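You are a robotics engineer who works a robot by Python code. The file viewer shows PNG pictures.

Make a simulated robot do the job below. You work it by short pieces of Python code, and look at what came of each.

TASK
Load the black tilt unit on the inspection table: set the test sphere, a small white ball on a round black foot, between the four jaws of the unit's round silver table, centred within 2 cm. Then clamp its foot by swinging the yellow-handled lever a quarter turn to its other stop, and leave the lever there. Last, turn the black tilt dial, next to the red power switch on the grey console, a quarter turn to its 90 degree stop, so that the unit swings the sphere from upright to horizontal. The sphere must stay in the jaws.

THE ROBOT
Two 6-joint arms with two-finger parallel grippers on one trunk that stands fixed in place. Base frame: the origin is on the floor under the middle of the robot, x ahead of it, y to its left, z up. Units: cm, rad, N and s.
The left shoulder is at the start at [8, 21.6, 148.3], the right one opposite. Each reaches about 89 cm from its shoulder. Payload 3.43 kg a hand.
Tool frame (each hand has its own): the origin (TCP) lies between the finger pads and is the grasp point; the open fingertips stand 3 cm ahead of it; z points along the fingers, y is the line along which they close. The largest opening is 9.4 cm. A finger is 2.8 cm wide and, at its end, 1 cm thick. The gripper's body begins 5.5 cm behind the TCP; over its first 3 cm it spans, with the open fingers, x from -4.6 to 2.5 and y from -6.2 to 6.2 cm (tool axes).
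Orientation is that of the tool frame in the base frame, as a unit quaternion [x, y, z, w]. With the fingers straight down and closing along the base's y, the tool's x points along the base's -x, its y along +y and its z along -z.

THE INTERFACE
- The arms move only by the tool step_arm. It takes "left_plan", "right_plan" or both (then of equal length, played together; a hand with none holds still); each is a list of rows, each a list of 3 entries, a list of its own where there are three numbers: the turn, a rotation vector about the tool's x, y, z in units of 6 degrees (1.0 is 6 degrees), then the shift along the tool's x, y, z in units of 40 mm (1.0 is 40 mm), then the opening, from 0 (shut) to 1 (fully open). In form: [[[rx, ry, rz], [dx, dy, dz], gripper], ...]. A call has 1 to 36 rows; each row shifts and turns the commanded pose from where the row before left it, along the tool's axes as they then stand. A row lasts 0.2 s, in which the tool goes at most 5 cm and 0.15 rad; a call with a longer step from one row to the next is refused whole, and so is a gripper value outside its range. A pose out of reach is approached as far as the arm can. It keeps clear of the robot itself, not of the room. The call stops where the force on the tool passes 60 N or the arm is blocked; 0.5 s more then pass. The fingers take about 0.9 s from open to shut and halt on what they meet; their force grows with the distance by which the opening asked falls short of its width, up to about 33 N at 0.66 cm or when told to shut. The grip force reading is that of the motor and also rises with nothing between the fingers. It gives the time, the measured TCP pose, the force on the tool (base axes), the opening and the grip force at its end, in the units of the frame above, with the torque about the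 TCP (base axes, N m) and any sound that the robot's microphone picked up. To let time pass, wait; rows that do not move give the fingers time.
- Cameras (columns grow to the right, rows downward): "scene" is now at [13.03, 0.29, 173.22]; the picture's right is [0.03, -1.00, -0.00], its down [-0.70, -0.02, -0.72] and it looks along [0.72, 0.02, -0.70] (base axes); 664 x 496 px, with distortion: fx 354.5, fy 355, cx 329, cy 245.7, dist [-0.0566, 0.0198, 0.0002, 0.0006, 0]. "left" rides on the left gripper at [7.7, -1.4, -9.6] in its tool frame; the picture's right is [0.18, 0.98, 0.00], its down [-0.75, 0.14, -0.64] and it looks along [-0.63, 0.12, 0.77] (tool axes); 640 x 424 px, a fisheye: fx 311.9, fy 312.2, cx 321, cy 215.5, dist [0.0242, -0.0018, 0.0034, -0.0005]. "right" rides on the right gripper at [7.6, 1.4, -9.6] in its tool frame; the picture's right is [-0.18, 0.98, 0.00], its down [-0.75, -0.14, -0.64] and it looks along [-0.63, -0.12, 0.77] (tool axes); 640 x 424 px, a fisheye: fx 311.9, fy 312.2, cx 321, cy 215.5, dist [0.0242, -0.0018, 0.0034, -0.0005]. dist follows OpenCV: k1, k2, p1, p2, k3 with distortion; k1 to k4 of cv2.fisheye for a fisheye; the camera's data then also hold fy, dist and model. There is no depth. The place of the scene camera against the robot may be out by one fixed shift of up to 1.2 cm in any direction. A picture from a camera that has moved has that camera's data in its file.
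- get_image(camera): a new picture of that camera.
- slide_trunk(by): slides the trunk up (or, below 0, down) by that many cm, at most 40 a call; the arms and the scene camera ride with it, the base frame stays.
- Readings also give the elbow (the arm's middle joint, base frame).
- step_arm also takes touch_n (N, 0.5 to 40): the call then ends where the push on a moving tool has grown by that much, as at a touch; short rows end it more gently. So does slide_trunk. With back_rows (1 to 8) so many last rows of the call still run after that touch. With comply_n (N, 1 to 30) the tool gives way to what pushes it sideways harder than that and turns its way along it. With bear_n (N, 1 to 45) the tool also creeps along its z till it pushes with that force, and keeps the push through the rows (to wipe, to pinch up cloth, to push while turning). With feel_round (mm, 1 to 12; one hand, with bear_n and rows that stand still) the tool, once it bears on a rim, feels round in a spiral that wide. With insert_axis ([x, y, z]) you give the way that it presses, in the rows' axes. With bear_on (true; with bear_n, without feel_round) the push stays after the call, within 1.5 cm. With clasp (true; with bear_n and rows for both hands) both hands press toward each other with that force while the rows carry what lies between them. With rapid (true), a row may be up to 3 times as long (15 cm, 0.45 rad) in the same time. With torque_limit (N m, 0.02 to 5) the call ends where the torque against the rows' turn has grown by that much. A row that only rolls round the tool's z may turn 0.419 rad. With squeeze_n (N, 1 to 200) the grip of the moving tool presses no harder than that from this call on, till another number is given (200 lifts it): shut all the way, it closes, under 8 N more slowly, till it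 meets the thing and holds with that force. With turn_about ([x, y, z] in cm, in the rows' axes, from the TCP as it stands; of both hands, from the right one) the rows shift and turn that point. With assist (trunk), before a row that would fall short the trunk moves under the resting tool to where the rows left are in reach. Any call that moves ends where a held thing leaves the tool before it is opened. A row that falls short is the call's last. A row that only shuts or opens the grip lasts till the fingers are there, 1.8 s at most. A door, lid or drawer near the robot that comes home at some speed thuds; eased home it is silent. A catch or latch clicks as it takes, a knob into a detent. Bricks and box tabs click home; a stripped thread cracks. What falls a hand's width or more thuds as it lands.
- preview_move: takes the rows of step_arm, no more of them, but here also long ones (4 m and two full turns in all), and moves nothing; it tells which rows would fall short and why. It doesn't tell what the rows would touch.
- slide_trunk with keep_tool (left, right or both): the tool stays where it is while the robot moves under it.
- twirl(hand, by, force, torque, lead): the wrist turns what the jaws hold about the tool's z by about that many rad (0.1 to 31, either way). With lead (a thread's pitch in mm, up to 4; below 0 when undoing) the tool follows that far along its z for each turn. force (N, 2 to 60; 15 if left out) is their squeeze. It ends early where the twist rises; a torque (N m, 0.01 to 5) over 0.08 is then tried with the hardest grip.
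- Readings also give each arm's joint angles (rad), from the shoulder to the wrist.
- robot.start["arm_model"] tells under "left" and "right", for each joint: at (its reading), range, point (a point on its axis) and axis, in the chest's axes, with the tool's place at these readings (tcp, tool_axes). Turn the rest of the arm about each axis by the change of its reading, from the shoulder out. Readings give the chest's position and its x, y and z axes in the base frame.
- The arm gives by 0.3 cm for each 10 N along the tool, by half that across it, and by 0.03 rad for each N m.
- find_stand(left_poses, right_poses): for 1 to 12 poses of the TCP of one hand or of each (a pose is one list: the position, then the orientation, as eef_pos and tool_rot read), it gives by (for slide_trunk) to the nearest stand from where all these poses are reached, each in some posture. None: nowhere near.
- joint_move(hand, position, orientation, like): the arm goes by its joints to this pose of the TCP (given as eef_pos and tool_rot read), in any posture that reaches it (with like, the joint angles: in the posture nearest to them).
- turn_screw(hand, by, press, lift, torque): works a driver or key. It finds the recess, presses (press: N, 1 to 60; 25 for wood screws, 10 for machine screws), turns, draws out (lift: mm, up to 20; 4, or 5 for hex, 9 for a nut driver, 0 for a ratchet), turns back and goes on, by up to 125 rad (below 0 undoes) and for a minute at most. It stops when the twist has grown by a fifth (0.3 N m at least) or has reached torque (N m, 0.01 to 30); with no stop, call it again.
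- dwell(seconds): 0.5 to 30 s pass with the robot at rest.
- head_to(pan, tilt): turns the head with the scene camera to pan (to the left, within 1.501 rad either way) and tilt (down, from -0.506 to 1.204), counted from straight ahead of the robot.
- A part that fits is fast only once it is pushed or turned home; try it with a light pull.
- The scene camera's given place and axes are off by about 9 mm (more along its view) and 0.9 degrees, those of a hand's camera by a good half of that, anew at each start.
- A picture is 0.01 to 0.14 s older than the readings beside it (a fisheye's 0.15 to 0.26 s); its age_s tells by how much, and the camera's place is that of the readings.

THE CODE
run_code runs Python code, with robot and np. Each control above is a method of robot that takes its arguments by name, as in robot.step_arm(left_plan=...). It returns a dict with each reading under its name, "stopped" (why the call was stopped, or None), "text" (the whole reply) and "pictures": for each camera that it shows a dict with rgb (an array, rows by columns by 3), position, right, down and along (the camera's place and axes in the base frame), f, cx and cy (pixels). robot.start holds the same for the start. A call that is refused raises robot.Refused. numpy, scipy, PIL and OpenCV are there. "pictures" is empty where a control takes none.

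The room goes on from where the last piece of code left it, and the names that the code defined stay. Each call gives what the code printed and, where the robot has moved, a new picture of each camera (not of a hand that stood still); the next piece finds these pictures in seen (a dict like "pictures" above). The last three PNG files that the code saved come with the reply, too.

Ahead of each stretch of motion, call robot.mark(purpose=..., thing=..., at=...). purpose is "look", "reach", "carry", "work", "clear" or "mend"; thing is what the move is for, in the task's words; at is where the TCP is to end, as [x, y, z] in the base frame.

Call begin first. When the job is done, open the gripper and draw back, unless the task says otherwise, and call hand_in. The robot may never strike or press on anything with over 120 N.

Request:
begin()

```text
The code runs in /workdir/runs/start0.
t: 0.0
left_eef_pos: [68.33, 21.51, 117.04]
left_tool_rot: [0.0, 1.0, -0.001, 0.0]
left_force: [-0.6, 0.4, 0.2]
left_wrist_torque: [-0.01, -0.01, -0.02]
left_finger_gap: 9.4
left_finger_force: 0.0
left_joint angles: [0.0, 0.86, 0.0, 1.148, 0.0, -2.009, 0.0]
left_elbow: [37.67, 21.52, 127.37]
right_eef_pos: [54.15, -63.13, 116.08]
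right_tool_rot: [0.001, 1.0, 0.0, 0.0]
right_force: [-0.2, 0.0, 0.0]
right_wrist_torque: [-0.03, 0.0, 0.03]
right_finger_gap: 9.41
right_finger_force: 0.0
right_joint angles: [0.735, 0.913, 0.0, 1.014, 0.0, -1.927, -0.733]
right_elbow: [31.15, -42.35, 129.0]
trunk travel left (down, up): [-81.5, 2.5]
chest position: [0.09, -0.12, 148.39]
chest axes: [[1.0, 0.0, -0.0003], [0.0, 1.0, 0.0001], [0.0003, -0.0001, 1.0]]
head pan, tilt: [0.031, 0.77]
at 0 s; pictures: scene, right, left
```

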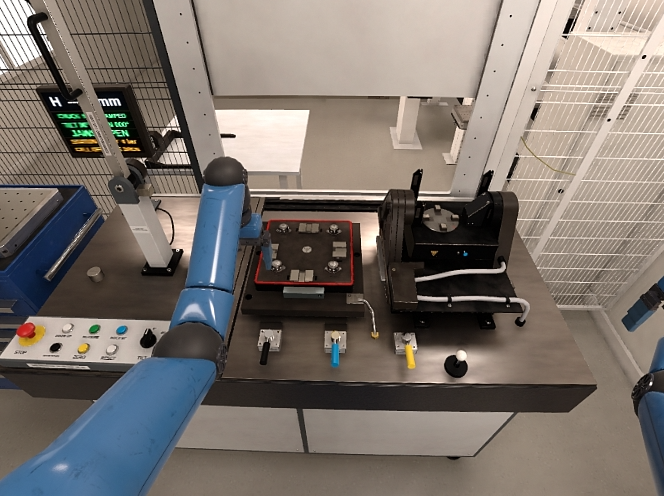

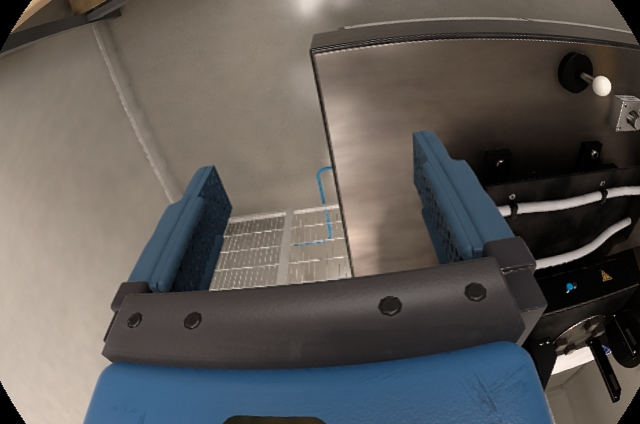

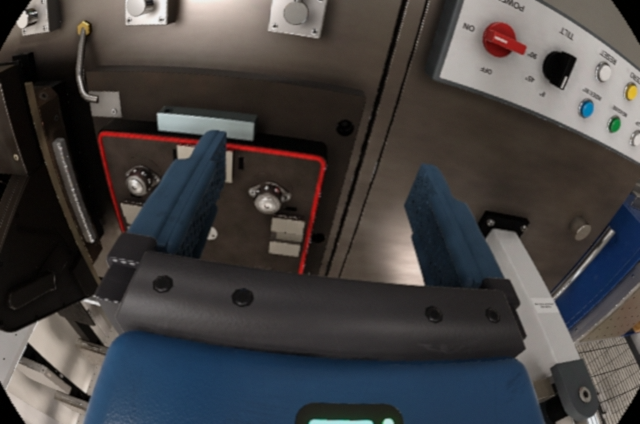

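```python
import cv2, os
from PIL import Image
S=robot.start
print(S.keys())
for k,v in S['pictures'].items():
    print(k,{a:(b if a!='rgb' else b.shape) for a,b in v.items()})
print(S['arm_model'])
def crop(p,x0,y0,x1,y1,s,name,gamma=1.0):
    im=p['rgb'][y0:y1,x0:x1]
    im=(255*(im/255.)**gamma).astype(np.uint8)
    im=cv2.resize(im,None,fx=s,fy=s,interpolation=cv2.INTER_CUBIC)
    Image.fromarray(im).save(name)
P0=S['pictures']
crop(P0['scene'],360,155,550,395,5,'a.png',0.65)
crop(P0['left'],430,0,640,160,5,'b.png')
crop(P0['right'],480,20,640,424,3,'c.png',0.65)
```

```text
dict_keys(['stopped', 'text', 't', 'left_eef_pos', 'left_tool_rot', 'left_force', 'left_wrist_torque', 'left_finger_gap', 'left_finger_force', 'left_joint angles', 'left_elbow', 'right_eef_pos', 'right_tool_rot', 'right_force', 'right_wrist_torque', 'right_finger_gap', 'right_finger_force', 'right_joint angles', 'right_elbow', 'trunk travel left (down, up)', 'chest position', 'chest axes', 'head pan, tilt', 'pictures', 'arm_model'])
scene {'position': array([ 13.03,   0.29, 173.22]), 'right': array([ 3.110e-02, -9.995e-01, -1.000e-04]), 'down': array([-0.6963, -0.0216, -0.7174]), 'along': array([ 0.7171,  0.0224, -0.6966]), 'f': 354.5, 'cx': 329.0, 'cy': 245.7, 'fy': 355.0, 'dist': array([-0.0566,  0.0198,  0.0002,  0.0006,  0.    ]), 'model': 'radial', 'age_s': 0.02, 'rgb': (496, 664, 3)}
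right {'position': array([ 46.53, -61.58, 125.61]), 'right': array([ 1.840e-01,  9.829e-01, -6.000e-04]), 'down': array([ 0.7537, -0.1406,  0.642 ]), 'along': array([ 0.631 , -0.1185, -0.7666]), 'f': 311.9, 'cx': 321.0, 'cy': 215.5, 'fy': 312.2, 'dist': array([ 0.0242, -0.0018,  0.0034, -0.0005]), 'model': 'fisheye', 'age_s': 0.187, 'rgb': (424, 640, 3)}
left {'position': array([ 60.59,  20.06, 126.66]), 'right': array([-1.840e-01,  9.829e-01,  2.000e-04]), 'down': array([0.7538, 0.141 , 0.6417]), 'along': array([ 0.6308,  0.1182, -0.7669]), 'f': 311.9, 'cx': 321.0, 'cy': 215.5, 'fy': 312.2, 'dist': array([ 0.0242, -0.0018,  0.0034, -0.0005]), 'model': 'fisheye', 'age_s': 0.176, 'rgb': (424, 640, 3)}
{'left': {'at': [0.0, 0.8601, 0.0, 1.14808, -0.00017, -2.00818, 0.0], 'range': [[-1.8675, 1.8675], [-1.15192, 2.16421], [0.0, 0.0], [0.03491, 2.56563], [-2.86234, 2.86234], [-2.00713, 2.00713], [-3.00197, 3.00197]], 'point': [[7.95, 21.58, 10.21], [7.95, 21.58, 0.02], [16.2, 21.58, -7.07], [37.84, 21.57, -20.81], [48.61, 21.57, -19.86], [68.17, 21.57, -10.7], [68.18, 21.57, -17.7]], 'axis': [[-0.0003, 0.0001, 1.0], [-0.0001, -1.0, 0.0001], [0.0, 0.0, 0.0], [-0.0001, -1.0, 0.0001], [-0.9058, 0.0, -0.4238], [0.0, -1.0, 0.0], [-0.0003, 0.0, 1.0]], 'slides': [False, False, False, False, False, False, False], 'tcp': [68.18, 21.57, -31.2], 'tool_axes': [[-1.0, 0.0001, -0.0003], [0.0001, 1.0, 0.0], [0.0003, 0.0, -1.0]]}, 'right': {'at': [0.73391, 0.91316, 0.0, 1.01369, 0.0, -1.92702, -0.73391], 'range': [[-1.8675, 1.8675], [-1.15192, 2.16421], [0.0, 0.0], [0.03491, 2.56563], [-2.86234, 2.86234], [-2.00713, 2.00713], [-3.00197, 3.00197]], 'point': [[7.95, -21.55, 10.21], [7.95, -21.55, 0.03], [14.34, -27.31, -6.62], [30.94, -42.28, -19.19], [38.97, -49.52, -19.11], [53.99, -63.08, -11.58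], [54.0, -63.08, -18.58]], 'axis': [[0.0003, -0.0001, -1.0], [-0.6698, -0.7425, -0.0001], [0.0, 0.0, 0.0], [-0.6698, -0.7425, -0.0001], [0.6958, -0.6278, 0.3489], [-0.6698, -0.7425, -0.0002], [0.0003, 0.0, -1.0]], 'slides': [False, False, False, False, False, False, False], 'tcp': [54.0, -63.08, -32.08], 'tool_axes': [[-1.0, 0.0001, -0.0003], [0.0001, 1.0, 0.0], [0.0003, 0.0, -1.0]]}}
at 0 s; pictures: a.png, b.png, c.png
```

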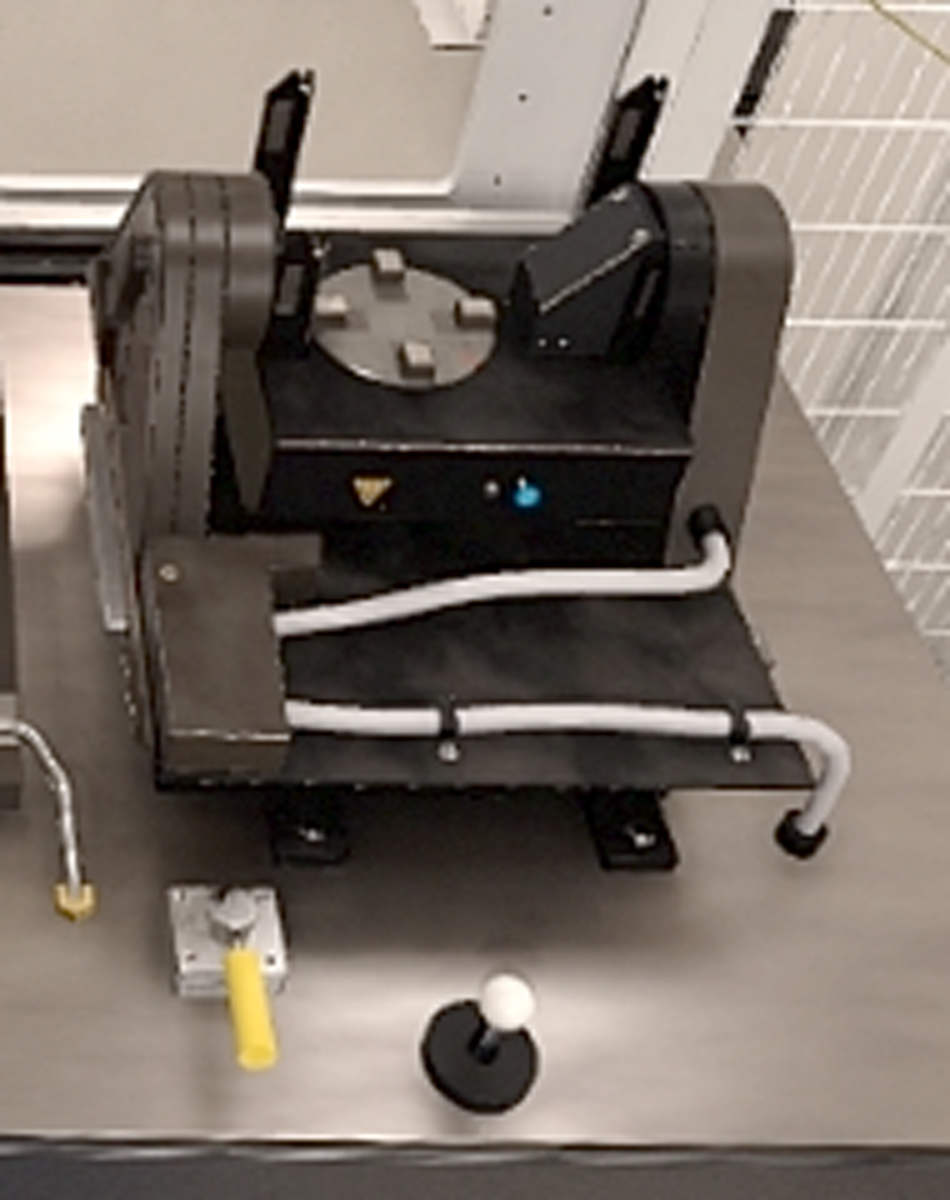

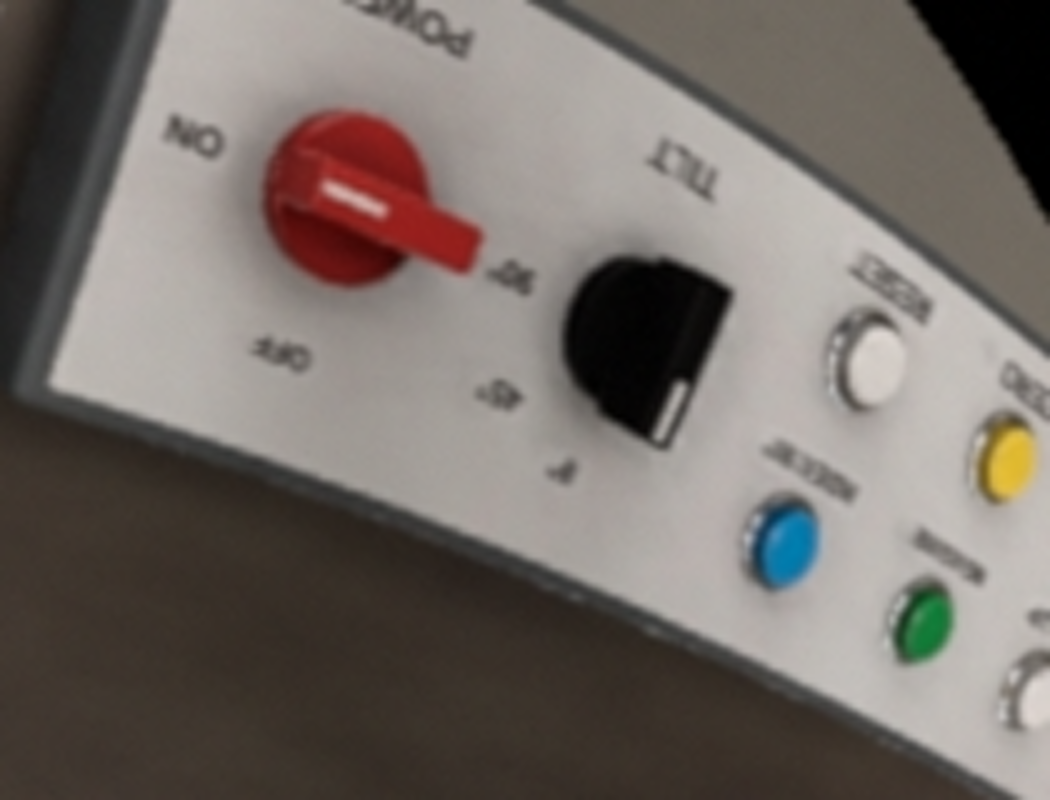

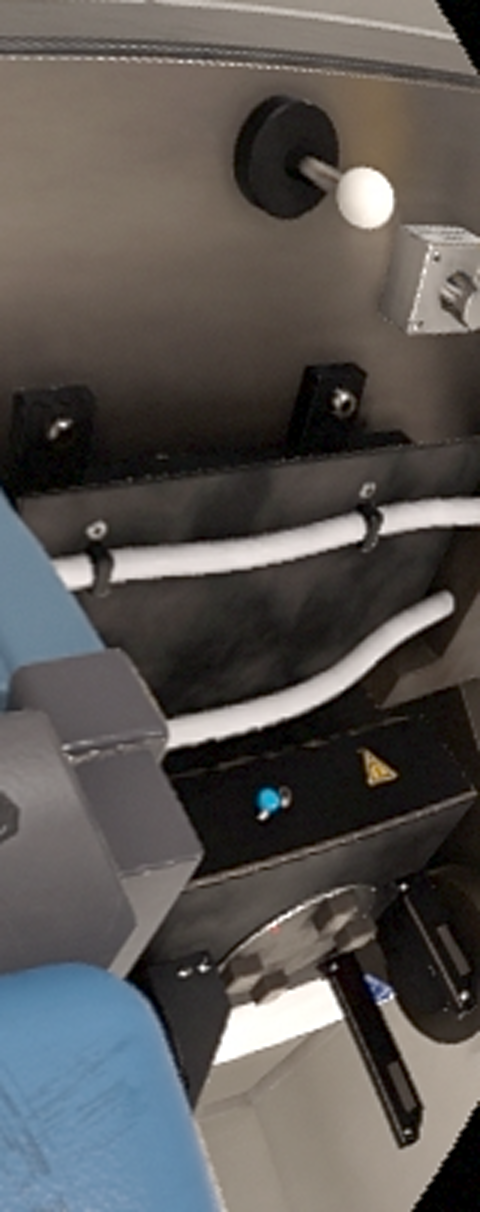

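```python
from scipy.spatial.transform import Rotation as Rot, Slerp
def Kd(p): return np.array([[p['f'],0,p['cx']],[0,p['fy'],p['cy']],[0,0,1.]]), np.array(p['dist'],float)
def Rc(p): return np.array([p['right'],p['down'],p['along']],float).T
def ray(p,u,v):
    K,d=Kd(p); pt=np.array([[[u,v]]],float)
    n=(cv2.fisheye.undistortPoints(pt,K,d) if p['model']=='fisheye' else cv2.undistortPoints(pt,K,d))[0,0]
    r=Rc(p)@np.array([n[0],n[1],1]); return np.array(p['position'],float), r/np.linalg.norm(r)
def proj(p,X):
    K,d=Kd(p); X=np.atleast_2d(np.array(X,float)); c=(X-p['position'])@Rc(p)
    if p['model']=='fisheye': return cv2.fisheye.projectPoints(c[None],np.zeros(3),np.zeros(3),K,d)[0].reshape(-1,2)
    return cv2.projectPoints(c,np.zeros(3),np.zeros(3),K,d)[0].reshape(-1,2)
def tri(*obs):
    A=np.zeros((3,3));b=np.zeros(3);rs=[]
    for p,u,v in obs:
        o,r=ray(p,u,v);M=np.eye(3)-np.outer(r,r);A+=M;b+=M@o;rs.append((o,M))
    X=np.linalg.solve(A,b); return X.round(2),[round(float(np.linalg.norm(M@(X-o))),2) for o,M in rs]
def onz(p,u,v,z):
    o,r=ray(p,u,v); return (o+r*(z-o[2])/r[2]).round(2)
sc,ri,le=P0['scene'],P0['right'],P0['left']
def A(u,v): return (sc,360+(u+.5)/5-.5,155+(v+.5)/5-.5)
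def C(u,v): return (ri,480+(u+.5)/3-.5,20+(v+.5)/3-.5)
for n,a,c in [('ball',(508,1001),(365,197)),('stem base',(483,1050),(298,163)),('blue',(527,494),(268,800)),('warn',(371,491),(378,770)),('bolt L',(311,835),(342,402)),('bolt R',(640,838),(59,428)),('screw1',(449,751),(367,490)),('screw2',(740,751),(96,529)),('jaw near',(416,355),(334,915)),('jaw left',(330,306),(356,936)),('jaw far',(387,260),(270,986)),('jaw right',(476,308),(243,968)),('red',(470,358),(274,930)),('post L top',(300,75),(410,1138)),('valve corner',(272,959),(411,260)),('valve corner2',(265,895),(417,324))]:
    print(n,tri(A(*a),C(*c)))
# average several pictures for less noise
def avg(cam,n=6):
    ps=[robot.get_image(camera=cam)['pictures'][cam] for _ in range(n)]
    p=dict(ps[-1]); p['rgb']=np.mean([q['rgb'] for q in ps],0).astype(np.uint8); return p
sc0=avg('scene'); le0=avg('left'); ri0=avg('right')
crop(sc0,240,315,480,390,5,'a.png',0.8)
crop(sc0,0,70,200,380,4,'b.png',0.8)
crop(le0,0,0,340,80,4,'c.png',0.8)
```

```text
ball (array([ 56.44, -29.96,  96.3 ]), [0.5, 0.5])
stem base (array([ 56.42, -29.88,  91.73]), [0.62, 0.62])
blue (array([ 80.29, -34.02, 106.44]), [0.24, 0.24])
warn (array([ 81.05, -25.94, 105.95]), [0.45, 0.45])
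bolt L (array([ 68.91, -23.29,  91.86]), [0.71, 0.71])
bolt R (array([ 68.8 , -41.28,  91.96]), [0.49, 0.49])
screw1 (array([ 68.38, -28.82,  99.94]), [0.44, 0.44])
screw2 (array([ 68.28, -43.73, 100.2 ]), [0.23, 0.23])
jaw near (array([ 86.81, -28.49, 110.38]), [0.2, 0.2])
jaw left (array([ 90.8 , -24.46, 110.48]), [0.25, 0.25])
jaw far (array([ 95.04, -28.43, 110.33]), [0.07, 0.07])
jaw right (array([ 90.68, -32.57, 110.35]), [0.02, 0.02])
red (array([ 87.51, -31.79, 109.74]), [0.28, 0.28])
post L top (array([ 97.01, -21.83, 121.46]), [0.22, 0.22])
valve corner (array([ 61.36, -20.15,  91.42]), [0.55, 0.55])
valve corner2 (array([ 64.28, -19.98,  92.78]), [0.52, 0.52])
at 0 s; pictures: a.png, b.png, c.png
```

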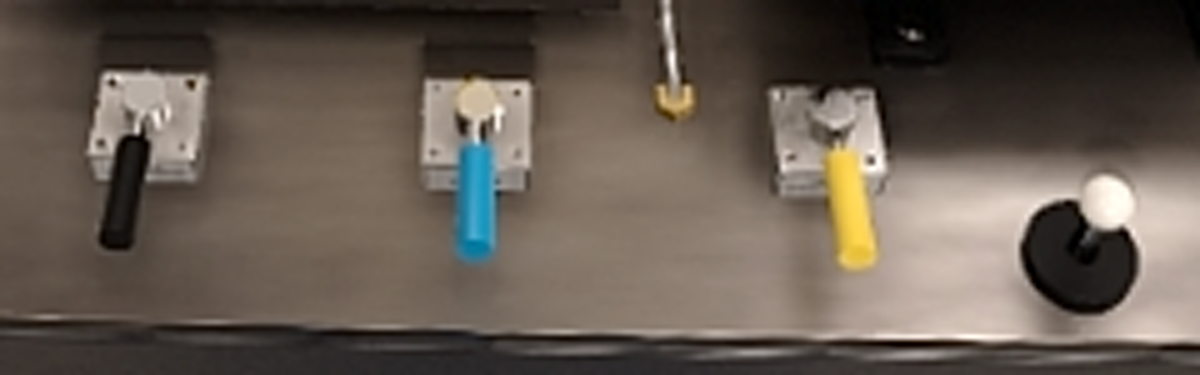

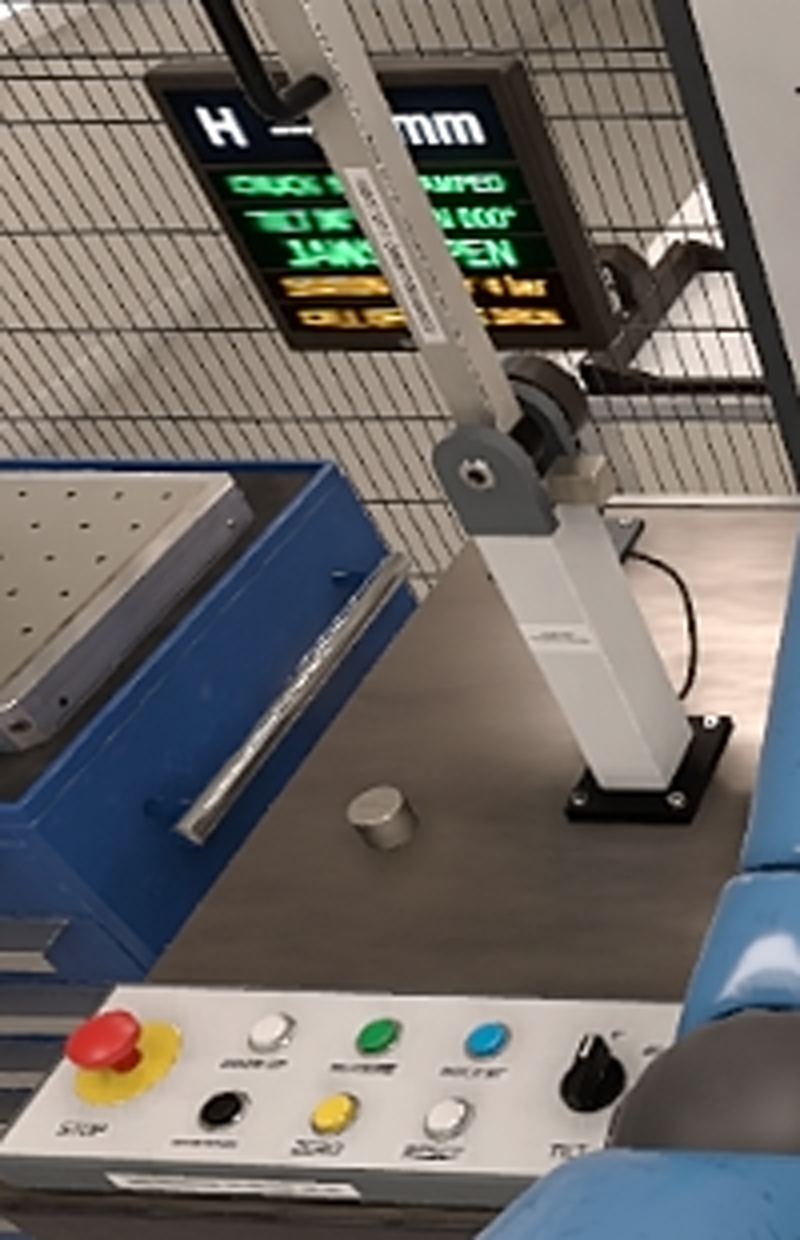

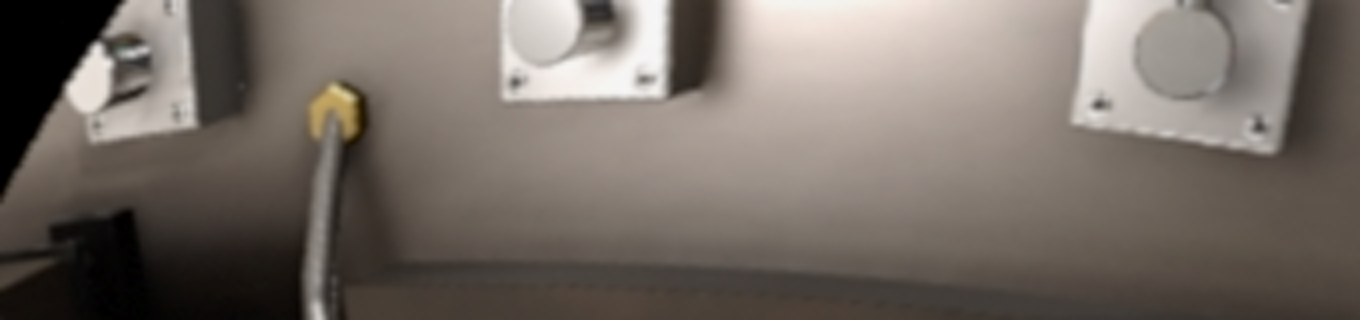

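```python
from scipy.optimize import least_squares
AM=S['arm_model']
def fk(side,q,chest=np.array(S['chest position']),full=False):
    m=AM[side]; R=np.eye(3); t=np.zeros(3); pts=[]
    for i in range(7):
        a=np.array(m['axis'][i]); p=np.array(m['point'][i]); pts.append(R@p+t+chest)
        if np.linalg.norm(a)<.5: continue
        Ri=Rot.from_rotvec(a/np.linalg.norm(a)*(q[i]-m['at'][i])).as_matrix()
        t=R@(p-Ri@p)+t; R=R@Ri
    P=R@np.array(m['tcp'])+t+chest; Rt=R@np.array(m['tool_axes']).T
    return (P,Rt,pts) if full else (P,Rt)
idx=[0,1,3,4,5,6]
def ik(side,P,R,q0,dz=0):
    m=AM[side]; rg=np.array(m['range'])[idx]; ch=np.array(S['chest position'])+[0,0,dz]
    def f(x):
        q=np.zeros(7);q[idx]=x;p,r=fk(side,q,ch)
        return np.r_[p-P,20*Rot.from_matrix(r@R.T).as_rotvec()]
    s=least_squares(f,np.clip(np.array(q0)[idx],rg[:,0]+1e-4,rg[:,1]-1e-4),bounds=(rg[:,0],rg[:,1]))
    q=np.zeros(7);q[idx]=s.x; return q,np.linalg.norm(s.fun)
def ikall(side,P,R,dz=0,n=14):
    rg=np.array(AM[side]['range']); out=[]; rs=np.random.RandomState(0)
    for _ in range(n):
        q,e=ik(side,np.array(P,float),R,rs.uniform(rg[:,0],rg[:,1]),dz)
        if e<.1 and not any(np.abs(q-o).max()<.05 for o in out): out.append(q)
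    return [o.round(2).tolist() for o in out]
def ori(pitch,yaw,top=True):
    p=np.radians(pitch); z=np.array([np.cos(p),0,-np.sin(p)]); x=np.array([np.sin(p),0,np.cos(p)])*(1 if top else -1)
    return Rot.from_euler('z',yaw,degrees=True).as_matrix()@np.array([x,np.cross(z,x),z]).T
for dz in (0,-10,-20):
  for pitch in (20,30):
    for yaw in (-12,0,8):
        print(dz,pitch,yaw,'place',ikall('right',[90.8,-28.5,116],ori(pitch,yaw),dz,8),'pick',ikall('right',[56.4,-30,96.3],ori(pitch,yaw),dz,8))
```

```text
0 20 -12 place [] pick [[0.15, -0.13, 0.0, 1.54, 2.83, 0.2, 0.32], [0.15, -0.13, 0.0, 1.54, -0.31, -0.2, -2.82]]
0 20 0 place [] pick [[0.28, -0.12, 0.0, 1.53, -2.22, 0.33, -1.0], [0.28, -0.12, 0.0, 1.53, 0.93, -0.33, 2.14]]
0 20 8 place [] pick [[0.36, -0.09, 0.0, 1.5, -2.0, 0.52, -1.27], [0.36, -0.09, 0.0, 1.5, 1.14, -0.52, 1.87]]
0 30 -12 place [] pick [[0.15, -0.11, 0.0, 1.62, -0.12, -0.47, -3.0]]
0 30 0 place [] pick [[0.27, -0.1, 0.0, 1.61, -2.68, 0.53, -0.54], [0.27, -0.1, 0.0, 1.61, 0.47, -0.53, 2.6]]
0 30 8 place [] pick [[0.34, -0.07, 0.0, 1.59, -2.42, 0.65, -0.86], [0.34, -0.07, 0.0, 1.59, 0.72, -0.65, 2.28]]
-10 20 -12 place [[0.04, 0.97, 0.0, 0.77, 2.84, 0.55, 0.32], [0.04, 0.97, 0.0, 0.77, -0.3, -0.55, -2.83]] pick [[0.14, -0.16, 0.0, 1.89, -0.13, -0.51, -3.0]]
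-10 20 0 place [[0.11, 0.97, 0.0, 0.78, 0.2, -0.54, 2.94]] pick [[0.28, -0.15, 0.0, 1.87, -2.65, 0.58, -0.52], [0.28, -0.15, 0.0, 1.87, 0.5, -0.58, 2.62]]
-10 20 8 place [[0.15, 1.0, 0.0, 0.73, -2.63, 0.58, -0.54], [0.15, 1.0, 0.0, 0.73, 0.51, -0.58, 2.6]] pick [[0.36, -0.12, 0.0, 1.85, -2.37, 0.71, -0.82], [0.36, -0.12, 0.0, 1.85, 0.77, -0.71, 2.32]]
-10 30 -12 place [[0.05, 1.07, 0.0, 0.68, -0.21, -0.72, -2.9]] pick []
-10 30 0 place [[0.1, 1.06, 0.0, 0.69, 0.14, -0.72, 2.98]] pick [[0.27, -0.1, 0.0, 1.93, -2.83, 0.82, -0.35], [0.27, -0.1, 0.0, 1.93, 0.32, -0.82, 2.79]]
-10 30 8 place [[0.14, 1.09, 0.0, 0.63, -2.77, 0.73, -0.42], [0.14, 1.09, 0.0, 0.63, 0.37, -0.73, 2.72]] pick [[0.34, -0.08, 0.0, 1.9, -2.61, 0.91, -0.6], [0.34, -0.08, 0.0, 1.9, 0.53, -0.91, 2.54]]
-20 20 -12 place [[0.04, 1.06, 0.0, 0.92, -0.22, -0.77, -2.92]] pick []
-20 20 0 place [[0.11, 1.05, 0.0, 0.93, 0.14, -0.77, 3.0]] pick [[0.28, -0.09, 0.0, 2.14, -2.8, 0.87, -0.33], [0.28, -0.09, 0.0, 2.14, 0.35, -0.87, 2.82]]
-20 20 8 place [[0.15, 1.07, 0.0, 0.89, -2.76, 0.79, -0.38], [0.15, 1.07, 0.0, 0.89, 0.38, -0.79, 2.76]] pick [[0.36, -0.06, 0.0, 2.11, -2.56, 0.96, -0.55], [0.36, -0.06, 0.0, 2.11, 0.58, -0.96, 2.59]]
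-20 30 -12 place [[0.05, 1.16, 0.0, 0.8, -0.17, -0.93, -2.96]] pick []
-20 30 0 place [] pick [[0.27, -0.01, 0.0, 2.17, 0.25, -1.14, 2.9]]
-20 30 8 place [[0.14, 1.18, 0.0, 0.76, -2.84, 0.94, -0.33], [0.14, 1.18, 0.0, 0.76, 0.3, -0.94, 2.82]] pick [[0.34, 0.01, 0.0, 2.14, -2.7, 1.19, -0.43], [0.34, 0.01, 0.0, 2.14, 0.44, -1.19, 2.72]]
at 0 s; pictures: none, as the robot has not moved
```

```python
crop(sc0,395,160,525,260,9,'a.png',0.5)
crop(ri0,515,280,640,415,8,'b.png',0.5)
crop(ri0,545,35,640,140,10,'c.png',0.8)
print(tri(A(543,343),C(204,967)),tri(A(563,343),C(183,970)))
```

```text
(array([ 88.42, -35.96, 110.17]), [0.28, 0.28]) (array([ 88.54, -37.12, 110.02]), [0.21, 0.21])
at 0 s; pictures: a.png, b.png, c.png
```

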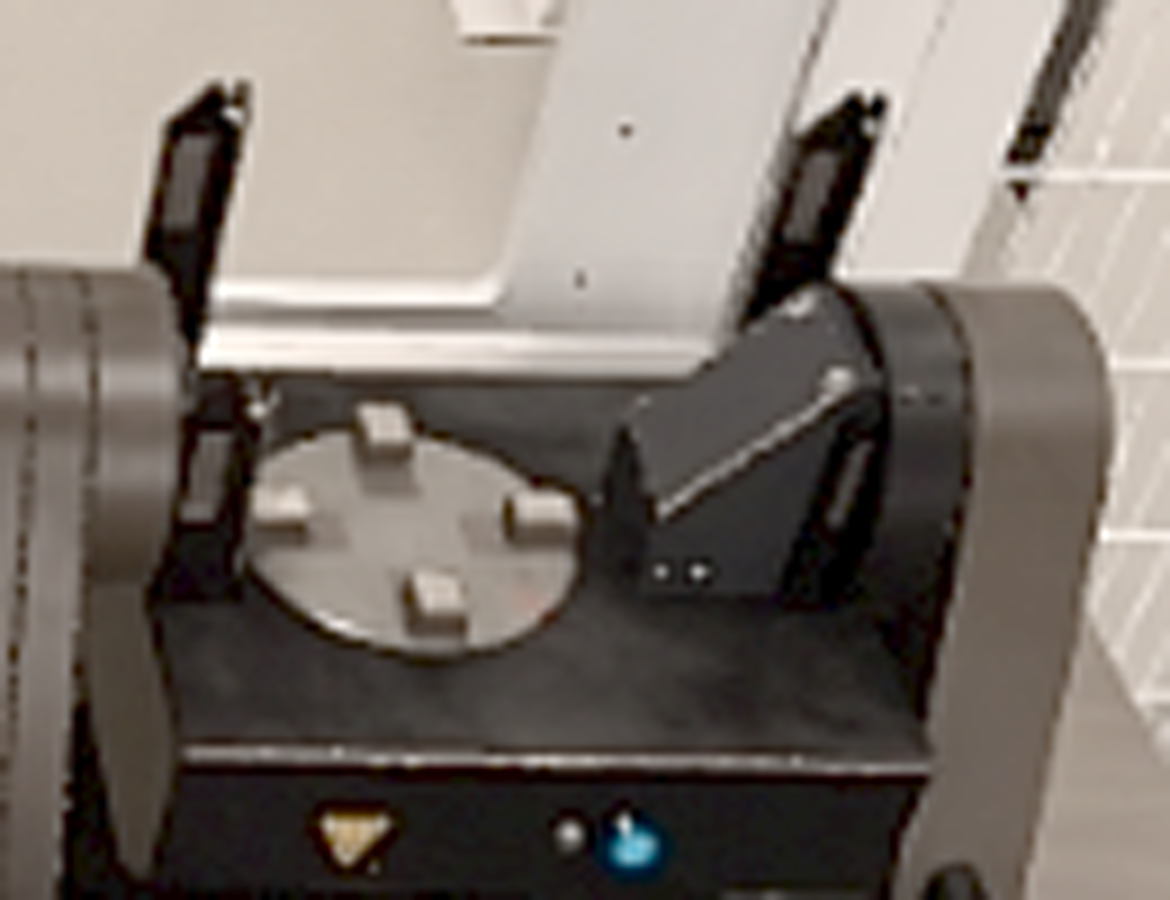

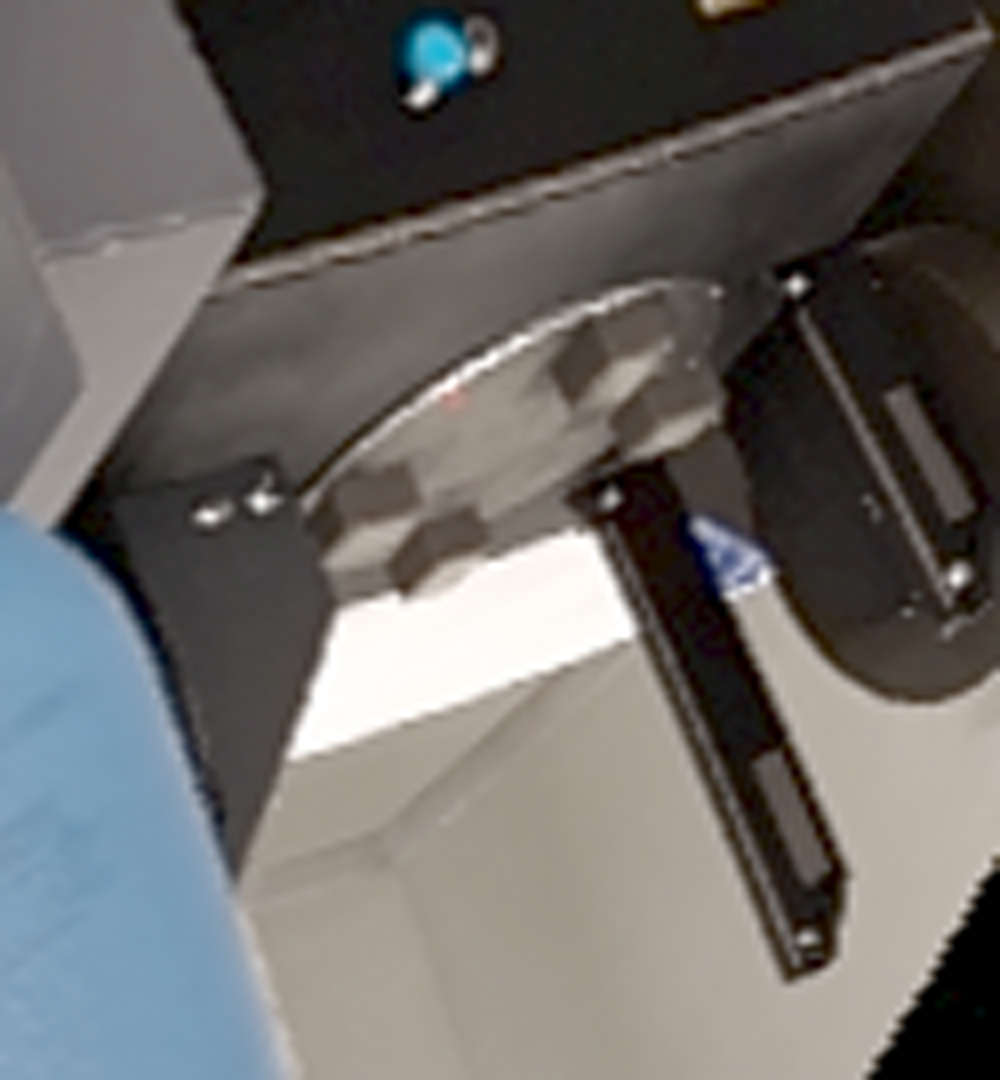

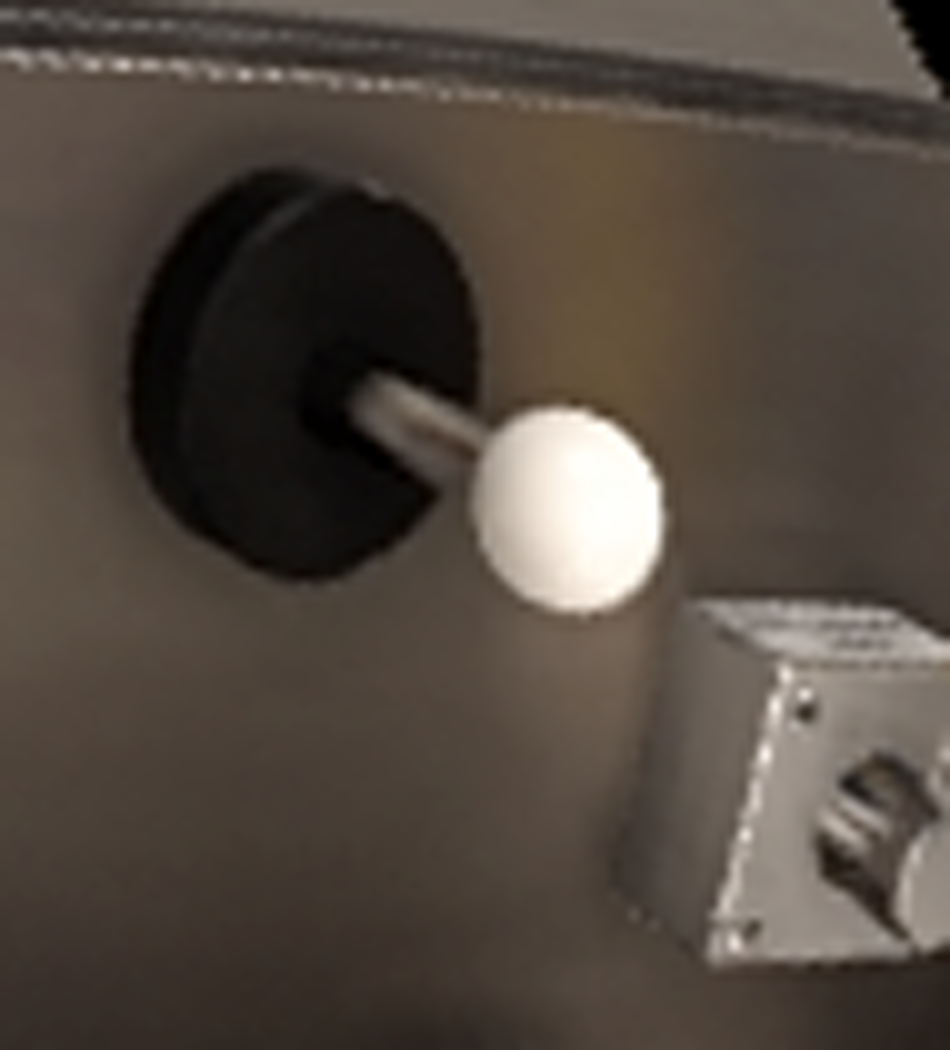

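```python
def mk(p,x0,y0,s): return lambda u,v:(p,x0+(u+.5)/s-.5,y0+(v+.5)/s-.5)
A2=mk(sc,395,160,9);B2=mk(ri,515,280,8);C2=mk(ri,545,35,10)
A3=mk(sc,240,315,5);B3=mk(sc,0,70,4);L3=mk(le,0,0,4);L1=mk(le,430,0,5)
pts={'ball':[A(508,1001),C2(567,510)],'blue':[A2(634,847),B2(435,52)],'warn':[A(371,491),C(378,770)],'boltL':[A(311,835),C(342,402)],'boltR':[A(640,838),C(59,428)],
's1':[A(449,751),C(367,490)],'s2':[A(740,751),C(96,529)],'red':[A2(528,600),B2(455,397)],'Lbr screw':[A2(260,408),B2(958,576)],'post screw':[A2(234,113),B2(806,938)],
'w1':[A2(661,571),B2(262,498)],'w2':[A2(699,571),B2(210,514)],
'v_nr':[A3(872,160),C2(806,710)],'v_fr':[A3(866,96),C2(749,929),L3(97,127)],'v_fl':[A3(781,95),L3(179,113)],
'b_fl':[A3(436,91),L3(646,77)],'b_fr':[A3(517,93),L3(516,82)],'k_fl':[A3(111,83),L3(1260,125)],'k_fr':[A3(192,84),L3(1101,103)],
'k_hub':[A3(143,92),L3(1182,52)],'b_hub':[A3(477,100),L3(545,25)],'y_hub':[A3(836,107),L3(88,80)],
'reset':[B3(445,1115),L1(876,362)],'zero':[B3(332,1112),L1(1010,461)],'index':[B3(485,1038),L1(788,544)],'meas':[B3(376,1035),L1(925,623)]}
cams=[sc,ri,le]
def adj(p,d):
    q=dict(p);R=Rot.from_rotvec(d[3:]).as_matrix()
    q['position']=p['position']+d[:3]
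    for k in('right','down','along'): q[k]=R@p[k]
    return q
names=list(pts);X0=np.array([tri(*pts[n])[0] for n in names])
sig=np.r_[[.7]*3,[.012]*3,[.3]*3,[.006]*3,[.3]*3,[.006]*3]
def res(x):
    cs={id(c):adj(c,x[6*i:6*i+6]) for i,c in enumerate(cams)};X=x[18:].reshape(-1,3);r=[x[:18]/sig]
    for n,Xi in zip(names,X):
        for p,u,v in pts[n]: r.append((proj(cs[id(p)],Xi)[0]-[u,v])/.4)
    return np.concatenate(r)
s=least_squares(res,np.r_[np.zeros(18),X0.ravel()],x_scale=np.r_[sig,np.ones(X0.size)])
print(s.x[:18].reshape(3,6).round(3),np.abs(s.fun).max())
for n,X in zip(names,s.x[18:].reshape(-1,3)): print(n,X.round(2))
scA,riA,leA=[adj(c,s.x[6*i:6*i+6]) for i,c in enumerate(cams)]
print('plate corner',tri((scA,256,282),(leA,325,160)),tri((scA,353,284),(leA,101,134)))
```

```text
[[ 0.145  0.251 -0.678  0.006 -0.01  -0.002]
 [ 0.008 -0.097 -0.037 -0.006  0.005  0.004]
 [-0.035  0.051  0.162  0.003 -0.    -0.004]] 2.0690613422453907
ball [ 56.89 -29.38  95.54]
blue [ 81.05 -33.49 105.75]
warn [ 81.8  -25.35 105.41]
boltL [ 69.6  -22.67  91.11]
boltR [ 69.67 -40.84  90.87]
s1 [ 68.99 -28.22  99.24]
s2 [ 69.06 -43.28  99.2 ]
red [ 88.34 -31.16 109.15]
Lbr screw [ 88.24 -21.64 116.39]
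post screw [ 97.27 -21.59 120.66]
w1 [ 89.44 -35.46 109.53]
w2 [ 89.47 -36.64 109.54]
v_nr [ 61.04 -19.19  92.04]
v_fr [ 64.66 -19.34  92.16]
v_fl [ 64.59 -14.88  92.32]
b_fl [64.51  3.13 92.24]
b_fr [64.57 -1.16 92.23]
k_fl [64.44 20.26 92.33]
k_fr [64.47 16.05 92.31]
k_hub [62.68 18.06 94.31]
b_hub [62.8   0.96 94.17]
y_hub [ 62.83 -17.28  94.13]
reset [56.8  57.17 94.26]
zero [56.82 64.79 94.15]
index [62.54 57.23 94.09]
meas [62.53 64.84 93.99]
plate corner (array([77.57, 23.63, 96.62]), [0.15, 0.15]) (array([77.49, -3.76, 96.73]), [0.04, 0.04])
at 0 s; pictures: none, as the robot has not moved
```

```python
last=dict(S)
def pose(side,r=None):
    r=r or last
    return np.array(r[side+'_eef_pos'],float),Rot.from_quat(r[side+'_tool_rot']).as_matrix()
def rows_from(P,R,way):
    rows=[]
    for p,r,g in way:
        rv=Rot.from_matrix(R.T@r).as_rotvec(); d=R.T@(np.array(p)-P)
        rows.append([(rv/np.radians(6)).tolist(),(d/4).tolist(),float(g)]); P,R=np.array(p),r
    return rows
def lim(rows): return len(rows),round(max(np.linalg.norm(r[0]) for r in rows)*np.radians(6),3),round(max(np.linalg.norm(r[1]) for r in rows)*4,2)
def ease(n,a=0.2):
    t=(np.arange(n)+.5)/n; v=np.minimum(1,np.minimum(t,1-t)/a) if a>0 else np.ones(n); return np.cumsum(v)/v.sum()
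def line(P0_,R0,P1,R1,g0,g1,n,a=.25):
    sl=Slerp([0,1],Rot.from_matrix([R0,R1]))
    return [(P0_+(np.array(P1)-P0_)*t,sl(min(t,1)).as_matrix(),g0+(g1-g0)*min(t,1)) for t in ease(n,a)]
def show(r,side):
    print('stopped:',r['stopped'],'t',r['t'],{k[len(side)+1:]:v for k,v in r.items() if k.startswith(side)})
    for l in r['text'].split('\n'):
        if not l.startswith(('left_','right_','t:','chest','trunk','head')): print('  ',l)
def go(side,way,**kw):
    global last
    rows=rows_from(*pose(side),way); r=robot.step_arm(**{side+'_plan':rows},**kw); last=r; show(r,side); return r
ball=np.array([56.8,-29.45,95.6]); Rg=ori(30,6)
pre=ball-8*Rg[:,2]
q1,e=ik('right',pre,Rg,[0.34,-0.08,0,1.9,0.53,-0.91,2.54],-10); print(q1.round(2),e)
q0=np.array(S['right_joint angles']); ch=np.array(S['chest position'])+[0,0,-10]
for t in np.linspace(0,1,11):
    P,R,pp=fk('right',q0+(q1-q0)*t,ch,True); print(P.round(1),R[:,2].round(2),'cam',(P+R@[7.6,1.4,-9.6]).round(1),'elb',pp[3].round(1))
```

```text
[ 0.4  -0.23  0.    2.16  0.52 -1.01  2.57] 3.944489849445349e-14
[ 54.  -63.2 106.3] [ 0. -0. -1.] cam [ 46.4 -61.8 115.9] elb [ 31.  -42.4 119.2]
[ 55.7 -60.6 103. ] [ 0.1  -0.02 -0.99] cam [ 47.8 -56.9 111.8] elb [ 29.8 -40.1 115.8]
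[ 56.9 -57.6 100.2] [ 0.21 -0.03 -0.98] cam [ 49.4 -52.  108.3] elb [ 28.3 -37.7 112.7]
[ 57.6 -54.3  98. ] [ 0.31 -0.03 -0.95] cam [ 51.  -47.3 105.7] elb [ 26.3 -35.1 109.9]
[ 57.9 -50.8  96.4] [ 0.41 -0.03 -0.91] cam [ 52.3 -43.  104.2] elb [ 23.9 -32.6 107.5]
[ 57.6 -47.2  95.4] [ 0.5  -0.02 -0.86] cam [ 53.3 -39.3 103.8] elb [ 21.2 -30.1 105.5]
[ 56.9 -43.5  95. ] [ 0.59  0.   -0.81] cam [ 53.5 -36.3 104.4] elb [ 18.1 -27.7 103.9]
[ 55.8 -39.9  95.2] [ 0.67  0.02 -0.74] cam [ 52.9 -34.2 105.7] elb [ 14.8 -25.4 102.8]
[ 54.2 -36.5  96.1] [ 0.74  0.04 -0.67] cam [ 51.3 -32.8 107.5] elb [ 11.2 -23.3 102.2]
[ 52.2 -33.2  97.5] [ 0.81  0.07 -0.59] cam [ 48.8 -32.2 109.3] elb [  7.5 -21.4 102. ]
[ 49.9 -30.2  99.6] [ 0.86  0.09 -0.5 ] cam [ 45.6 -32.  111. ] elb [  3.7 -19.8 102.3]
at 0 s; pictures: none, as the robot has not moved
```

```python
pre=ball+np.array([-5,-.5,5.])
q1,e=ik('right',pre,Rg,q1,-10)
def reachway(Pst,Rst,up=0):
    way=[];R0m=fk('right',q0,ch)[1]
    for t in ease(28,.12):
        R=fk('right',q0+(q1-q0)*t,ch)[1]
        way.append((Pst+(pre+[0,0,up]-Pst)*t+[0,0,2*np.sin(np.pi*t)],R,1-.35*min(t,1)))
    return way
Pst,Rst=pose('right'); way=reachway(Pst,Rst,10)
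q=q0
for p,R,g in way[::3]:
    q,e=ik('right',p,R,q,0); print(q.round(2),round(e,2))
rows=rows_from(Pst,Rst,way);print(lim(rows))
u=np.array([0,0,10.])
ext=way+[(ball+u,Rg,.6),(ball+u+[0,0,12],Rg,.3),(np.array([70,-29,121])+u,Rg,.3),(np.array([85,-28.3,121])+u,Rg,.3),(np.array([91.5,-27.9,119])+u,Rg,.3),(np.array([92.5,-27.9,114.5])+u,Rg,.3)]
print(robot.preview_move(right_plan=rows_from(Pst,Rst,ext))['text'])
```

```text
[ 0.73  0.9   0.    1.03  0.   -1.93 -0.71] 0.0
[ 0.71  0.78  0.    1.27  0.05 -1.96 -0.42] 0.0
[ 0.68  0.64  0.    1.53  0.12 -1.96 -0.01] 0.0
[ 0.65  0.51  0.    1.72  0.19 -1.92  0.42] 0.0
[ 0.62  0.38  0.    1.88  0.25 -1.84  0.84] 0.0
[ 0.59  0.25  0.    2.01  0.31 -1.72  1.26] 0.0
[ 0.54  0.12  0.    2.09  0.36 -1.56  1.67] 0.0
[ 0.48 -0.01  0.    2.14  0.41 -1.36  2.06] 0.0
[ 0.41 -0.13  0.    2.15  0.46 -1.13  2.45] 0.0
[ 0.37 -0.18  0.    2.14  0.48 -1.02  2.62] 0.0
(28, np.float64(0.143), np.float64(1.43))
every row is in reach
at 0 s; pictures: scene
```

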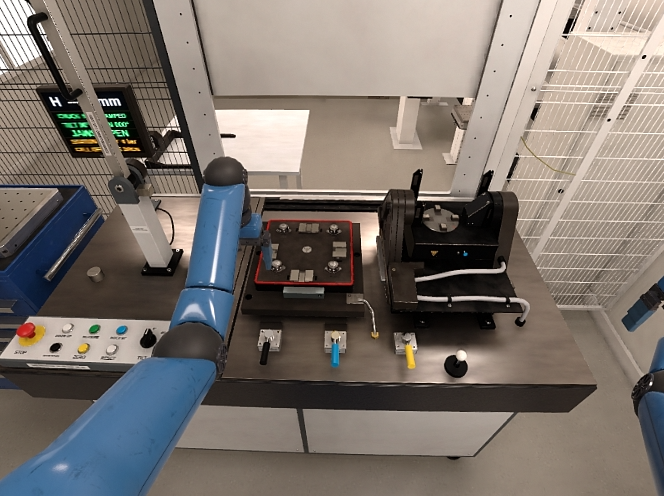

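```python
robot.mark(purpose='reach',thing='test sphere',at=ball.tolist())
last=robot.slide_trunk(by=-10); show(last,'right'); print(last['left_eef_pos'],last['chest position'])
sc1=avg('scene'); le1=avg('left'); ri1=avg('right')
way=reachway(*pose('right')); print(lim(rows_from(*pose('right'),way)))
r=go('right',way); print(pre, Rot.from_matrix(Rg).as_quat())
```

```text
stopped: None t 1.8 {'eef_pos': [53.96, -63.16, 106.17], 'tool_rot': [0.001, 1.0, 0.0, 0.0], 'force': [1.1, 0.8, 0.3], 'wrist_torque': [0.03, -0.01, -0.02], 'finger_gap': 9.41, 'finger_force': 0.0, 'joint angles': [0.733, 0.913, 0.0, 1.012, 0.0, -1.927, -0.733], 'elbow': [30.99, -42.45, 119.43]}
[68.15, 21.56, 107.11] [-0.06, -0.04, 138.43]
(28, np.float64(0.143), np.float64(1.43))
stopped: None t 7.6 {'eef_pos': [51.76, -29.98, 100.47], 'tool_rot': [0.865, 0.046, 0.499, -0.028], 'force': [-0.4, -0.5, -0.3], 'wrist_torque': [-0.04, 0.01, 0.0], 'finger_gap': 6.31, 'finger_force': 0.0, 'joint angles': [0.377, -0.175, 0.0, 2.138, 0.492, -1.03, 2.618], 'elbow': [5.35, -20.7, 102.22], "joints allow a turn about the tool's z of": [0.349, -5.585]}
   right joints allow a turn about the tool's z of: [0.349, -5.585]
[ 51.8  -29.95 100.6 ] [ 0.86483855  0.04532427  0.49931477 -0.02616798]
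at 8 s; pictures: scene, right, left
```

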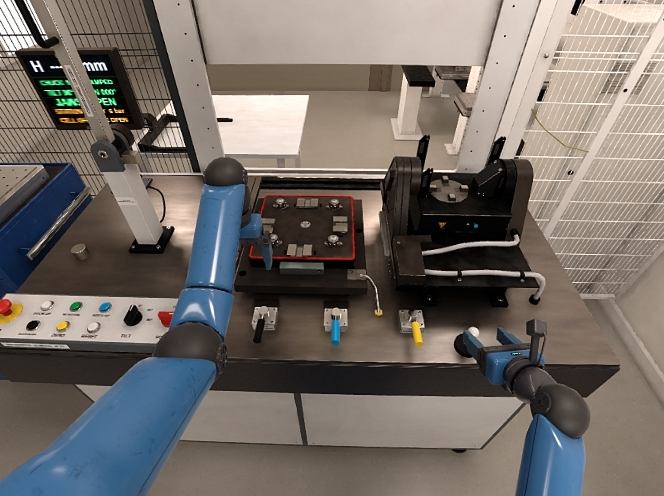

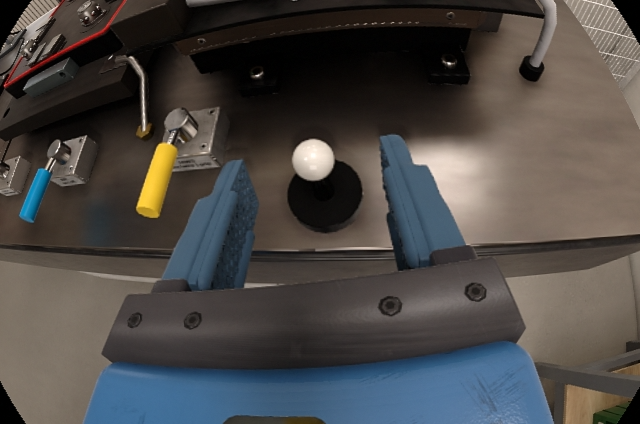

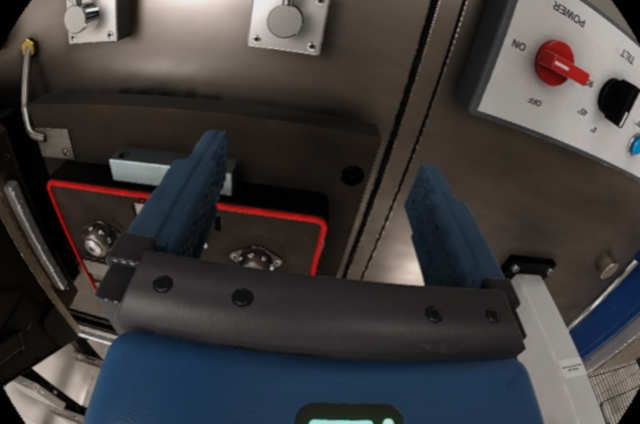

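```python
ri2=avg('right',10); sc2=avg('scene'); pose2=pose('right')
crop(ri2,125,95,245,225,8,'a.png',0.8)
crop(ri2,200,120,440,250,5,'b.png',0.6)
Image.fromarray(cv2.resize(ri1['rgb'],None,fx=2,fy=2,interpolation=cv2.INTER_CUBIC)).save('c.png')
print(tri(C2(567,510),(ri2,313,160)),proj(ri2,ball))
P,R=pose2
for sy in(-1,1): print(proj(ri2,[P+R@[sx*1.4,sy*6.31/2,3] for sx in(-1,1)]))
```

```text
(array([ 57.32, -28.47,  95.14]), [0.08, 0.08]) [[326.96650193 161.37164518]]
[[265.92781872 204.6406453 ]
 [248.94495614 157.92811426]]
[[389.60773922 186.11410662]
 [385.73295301 134.98292456]]
at 8 s; pictures: a.png, b.png, c.png
```

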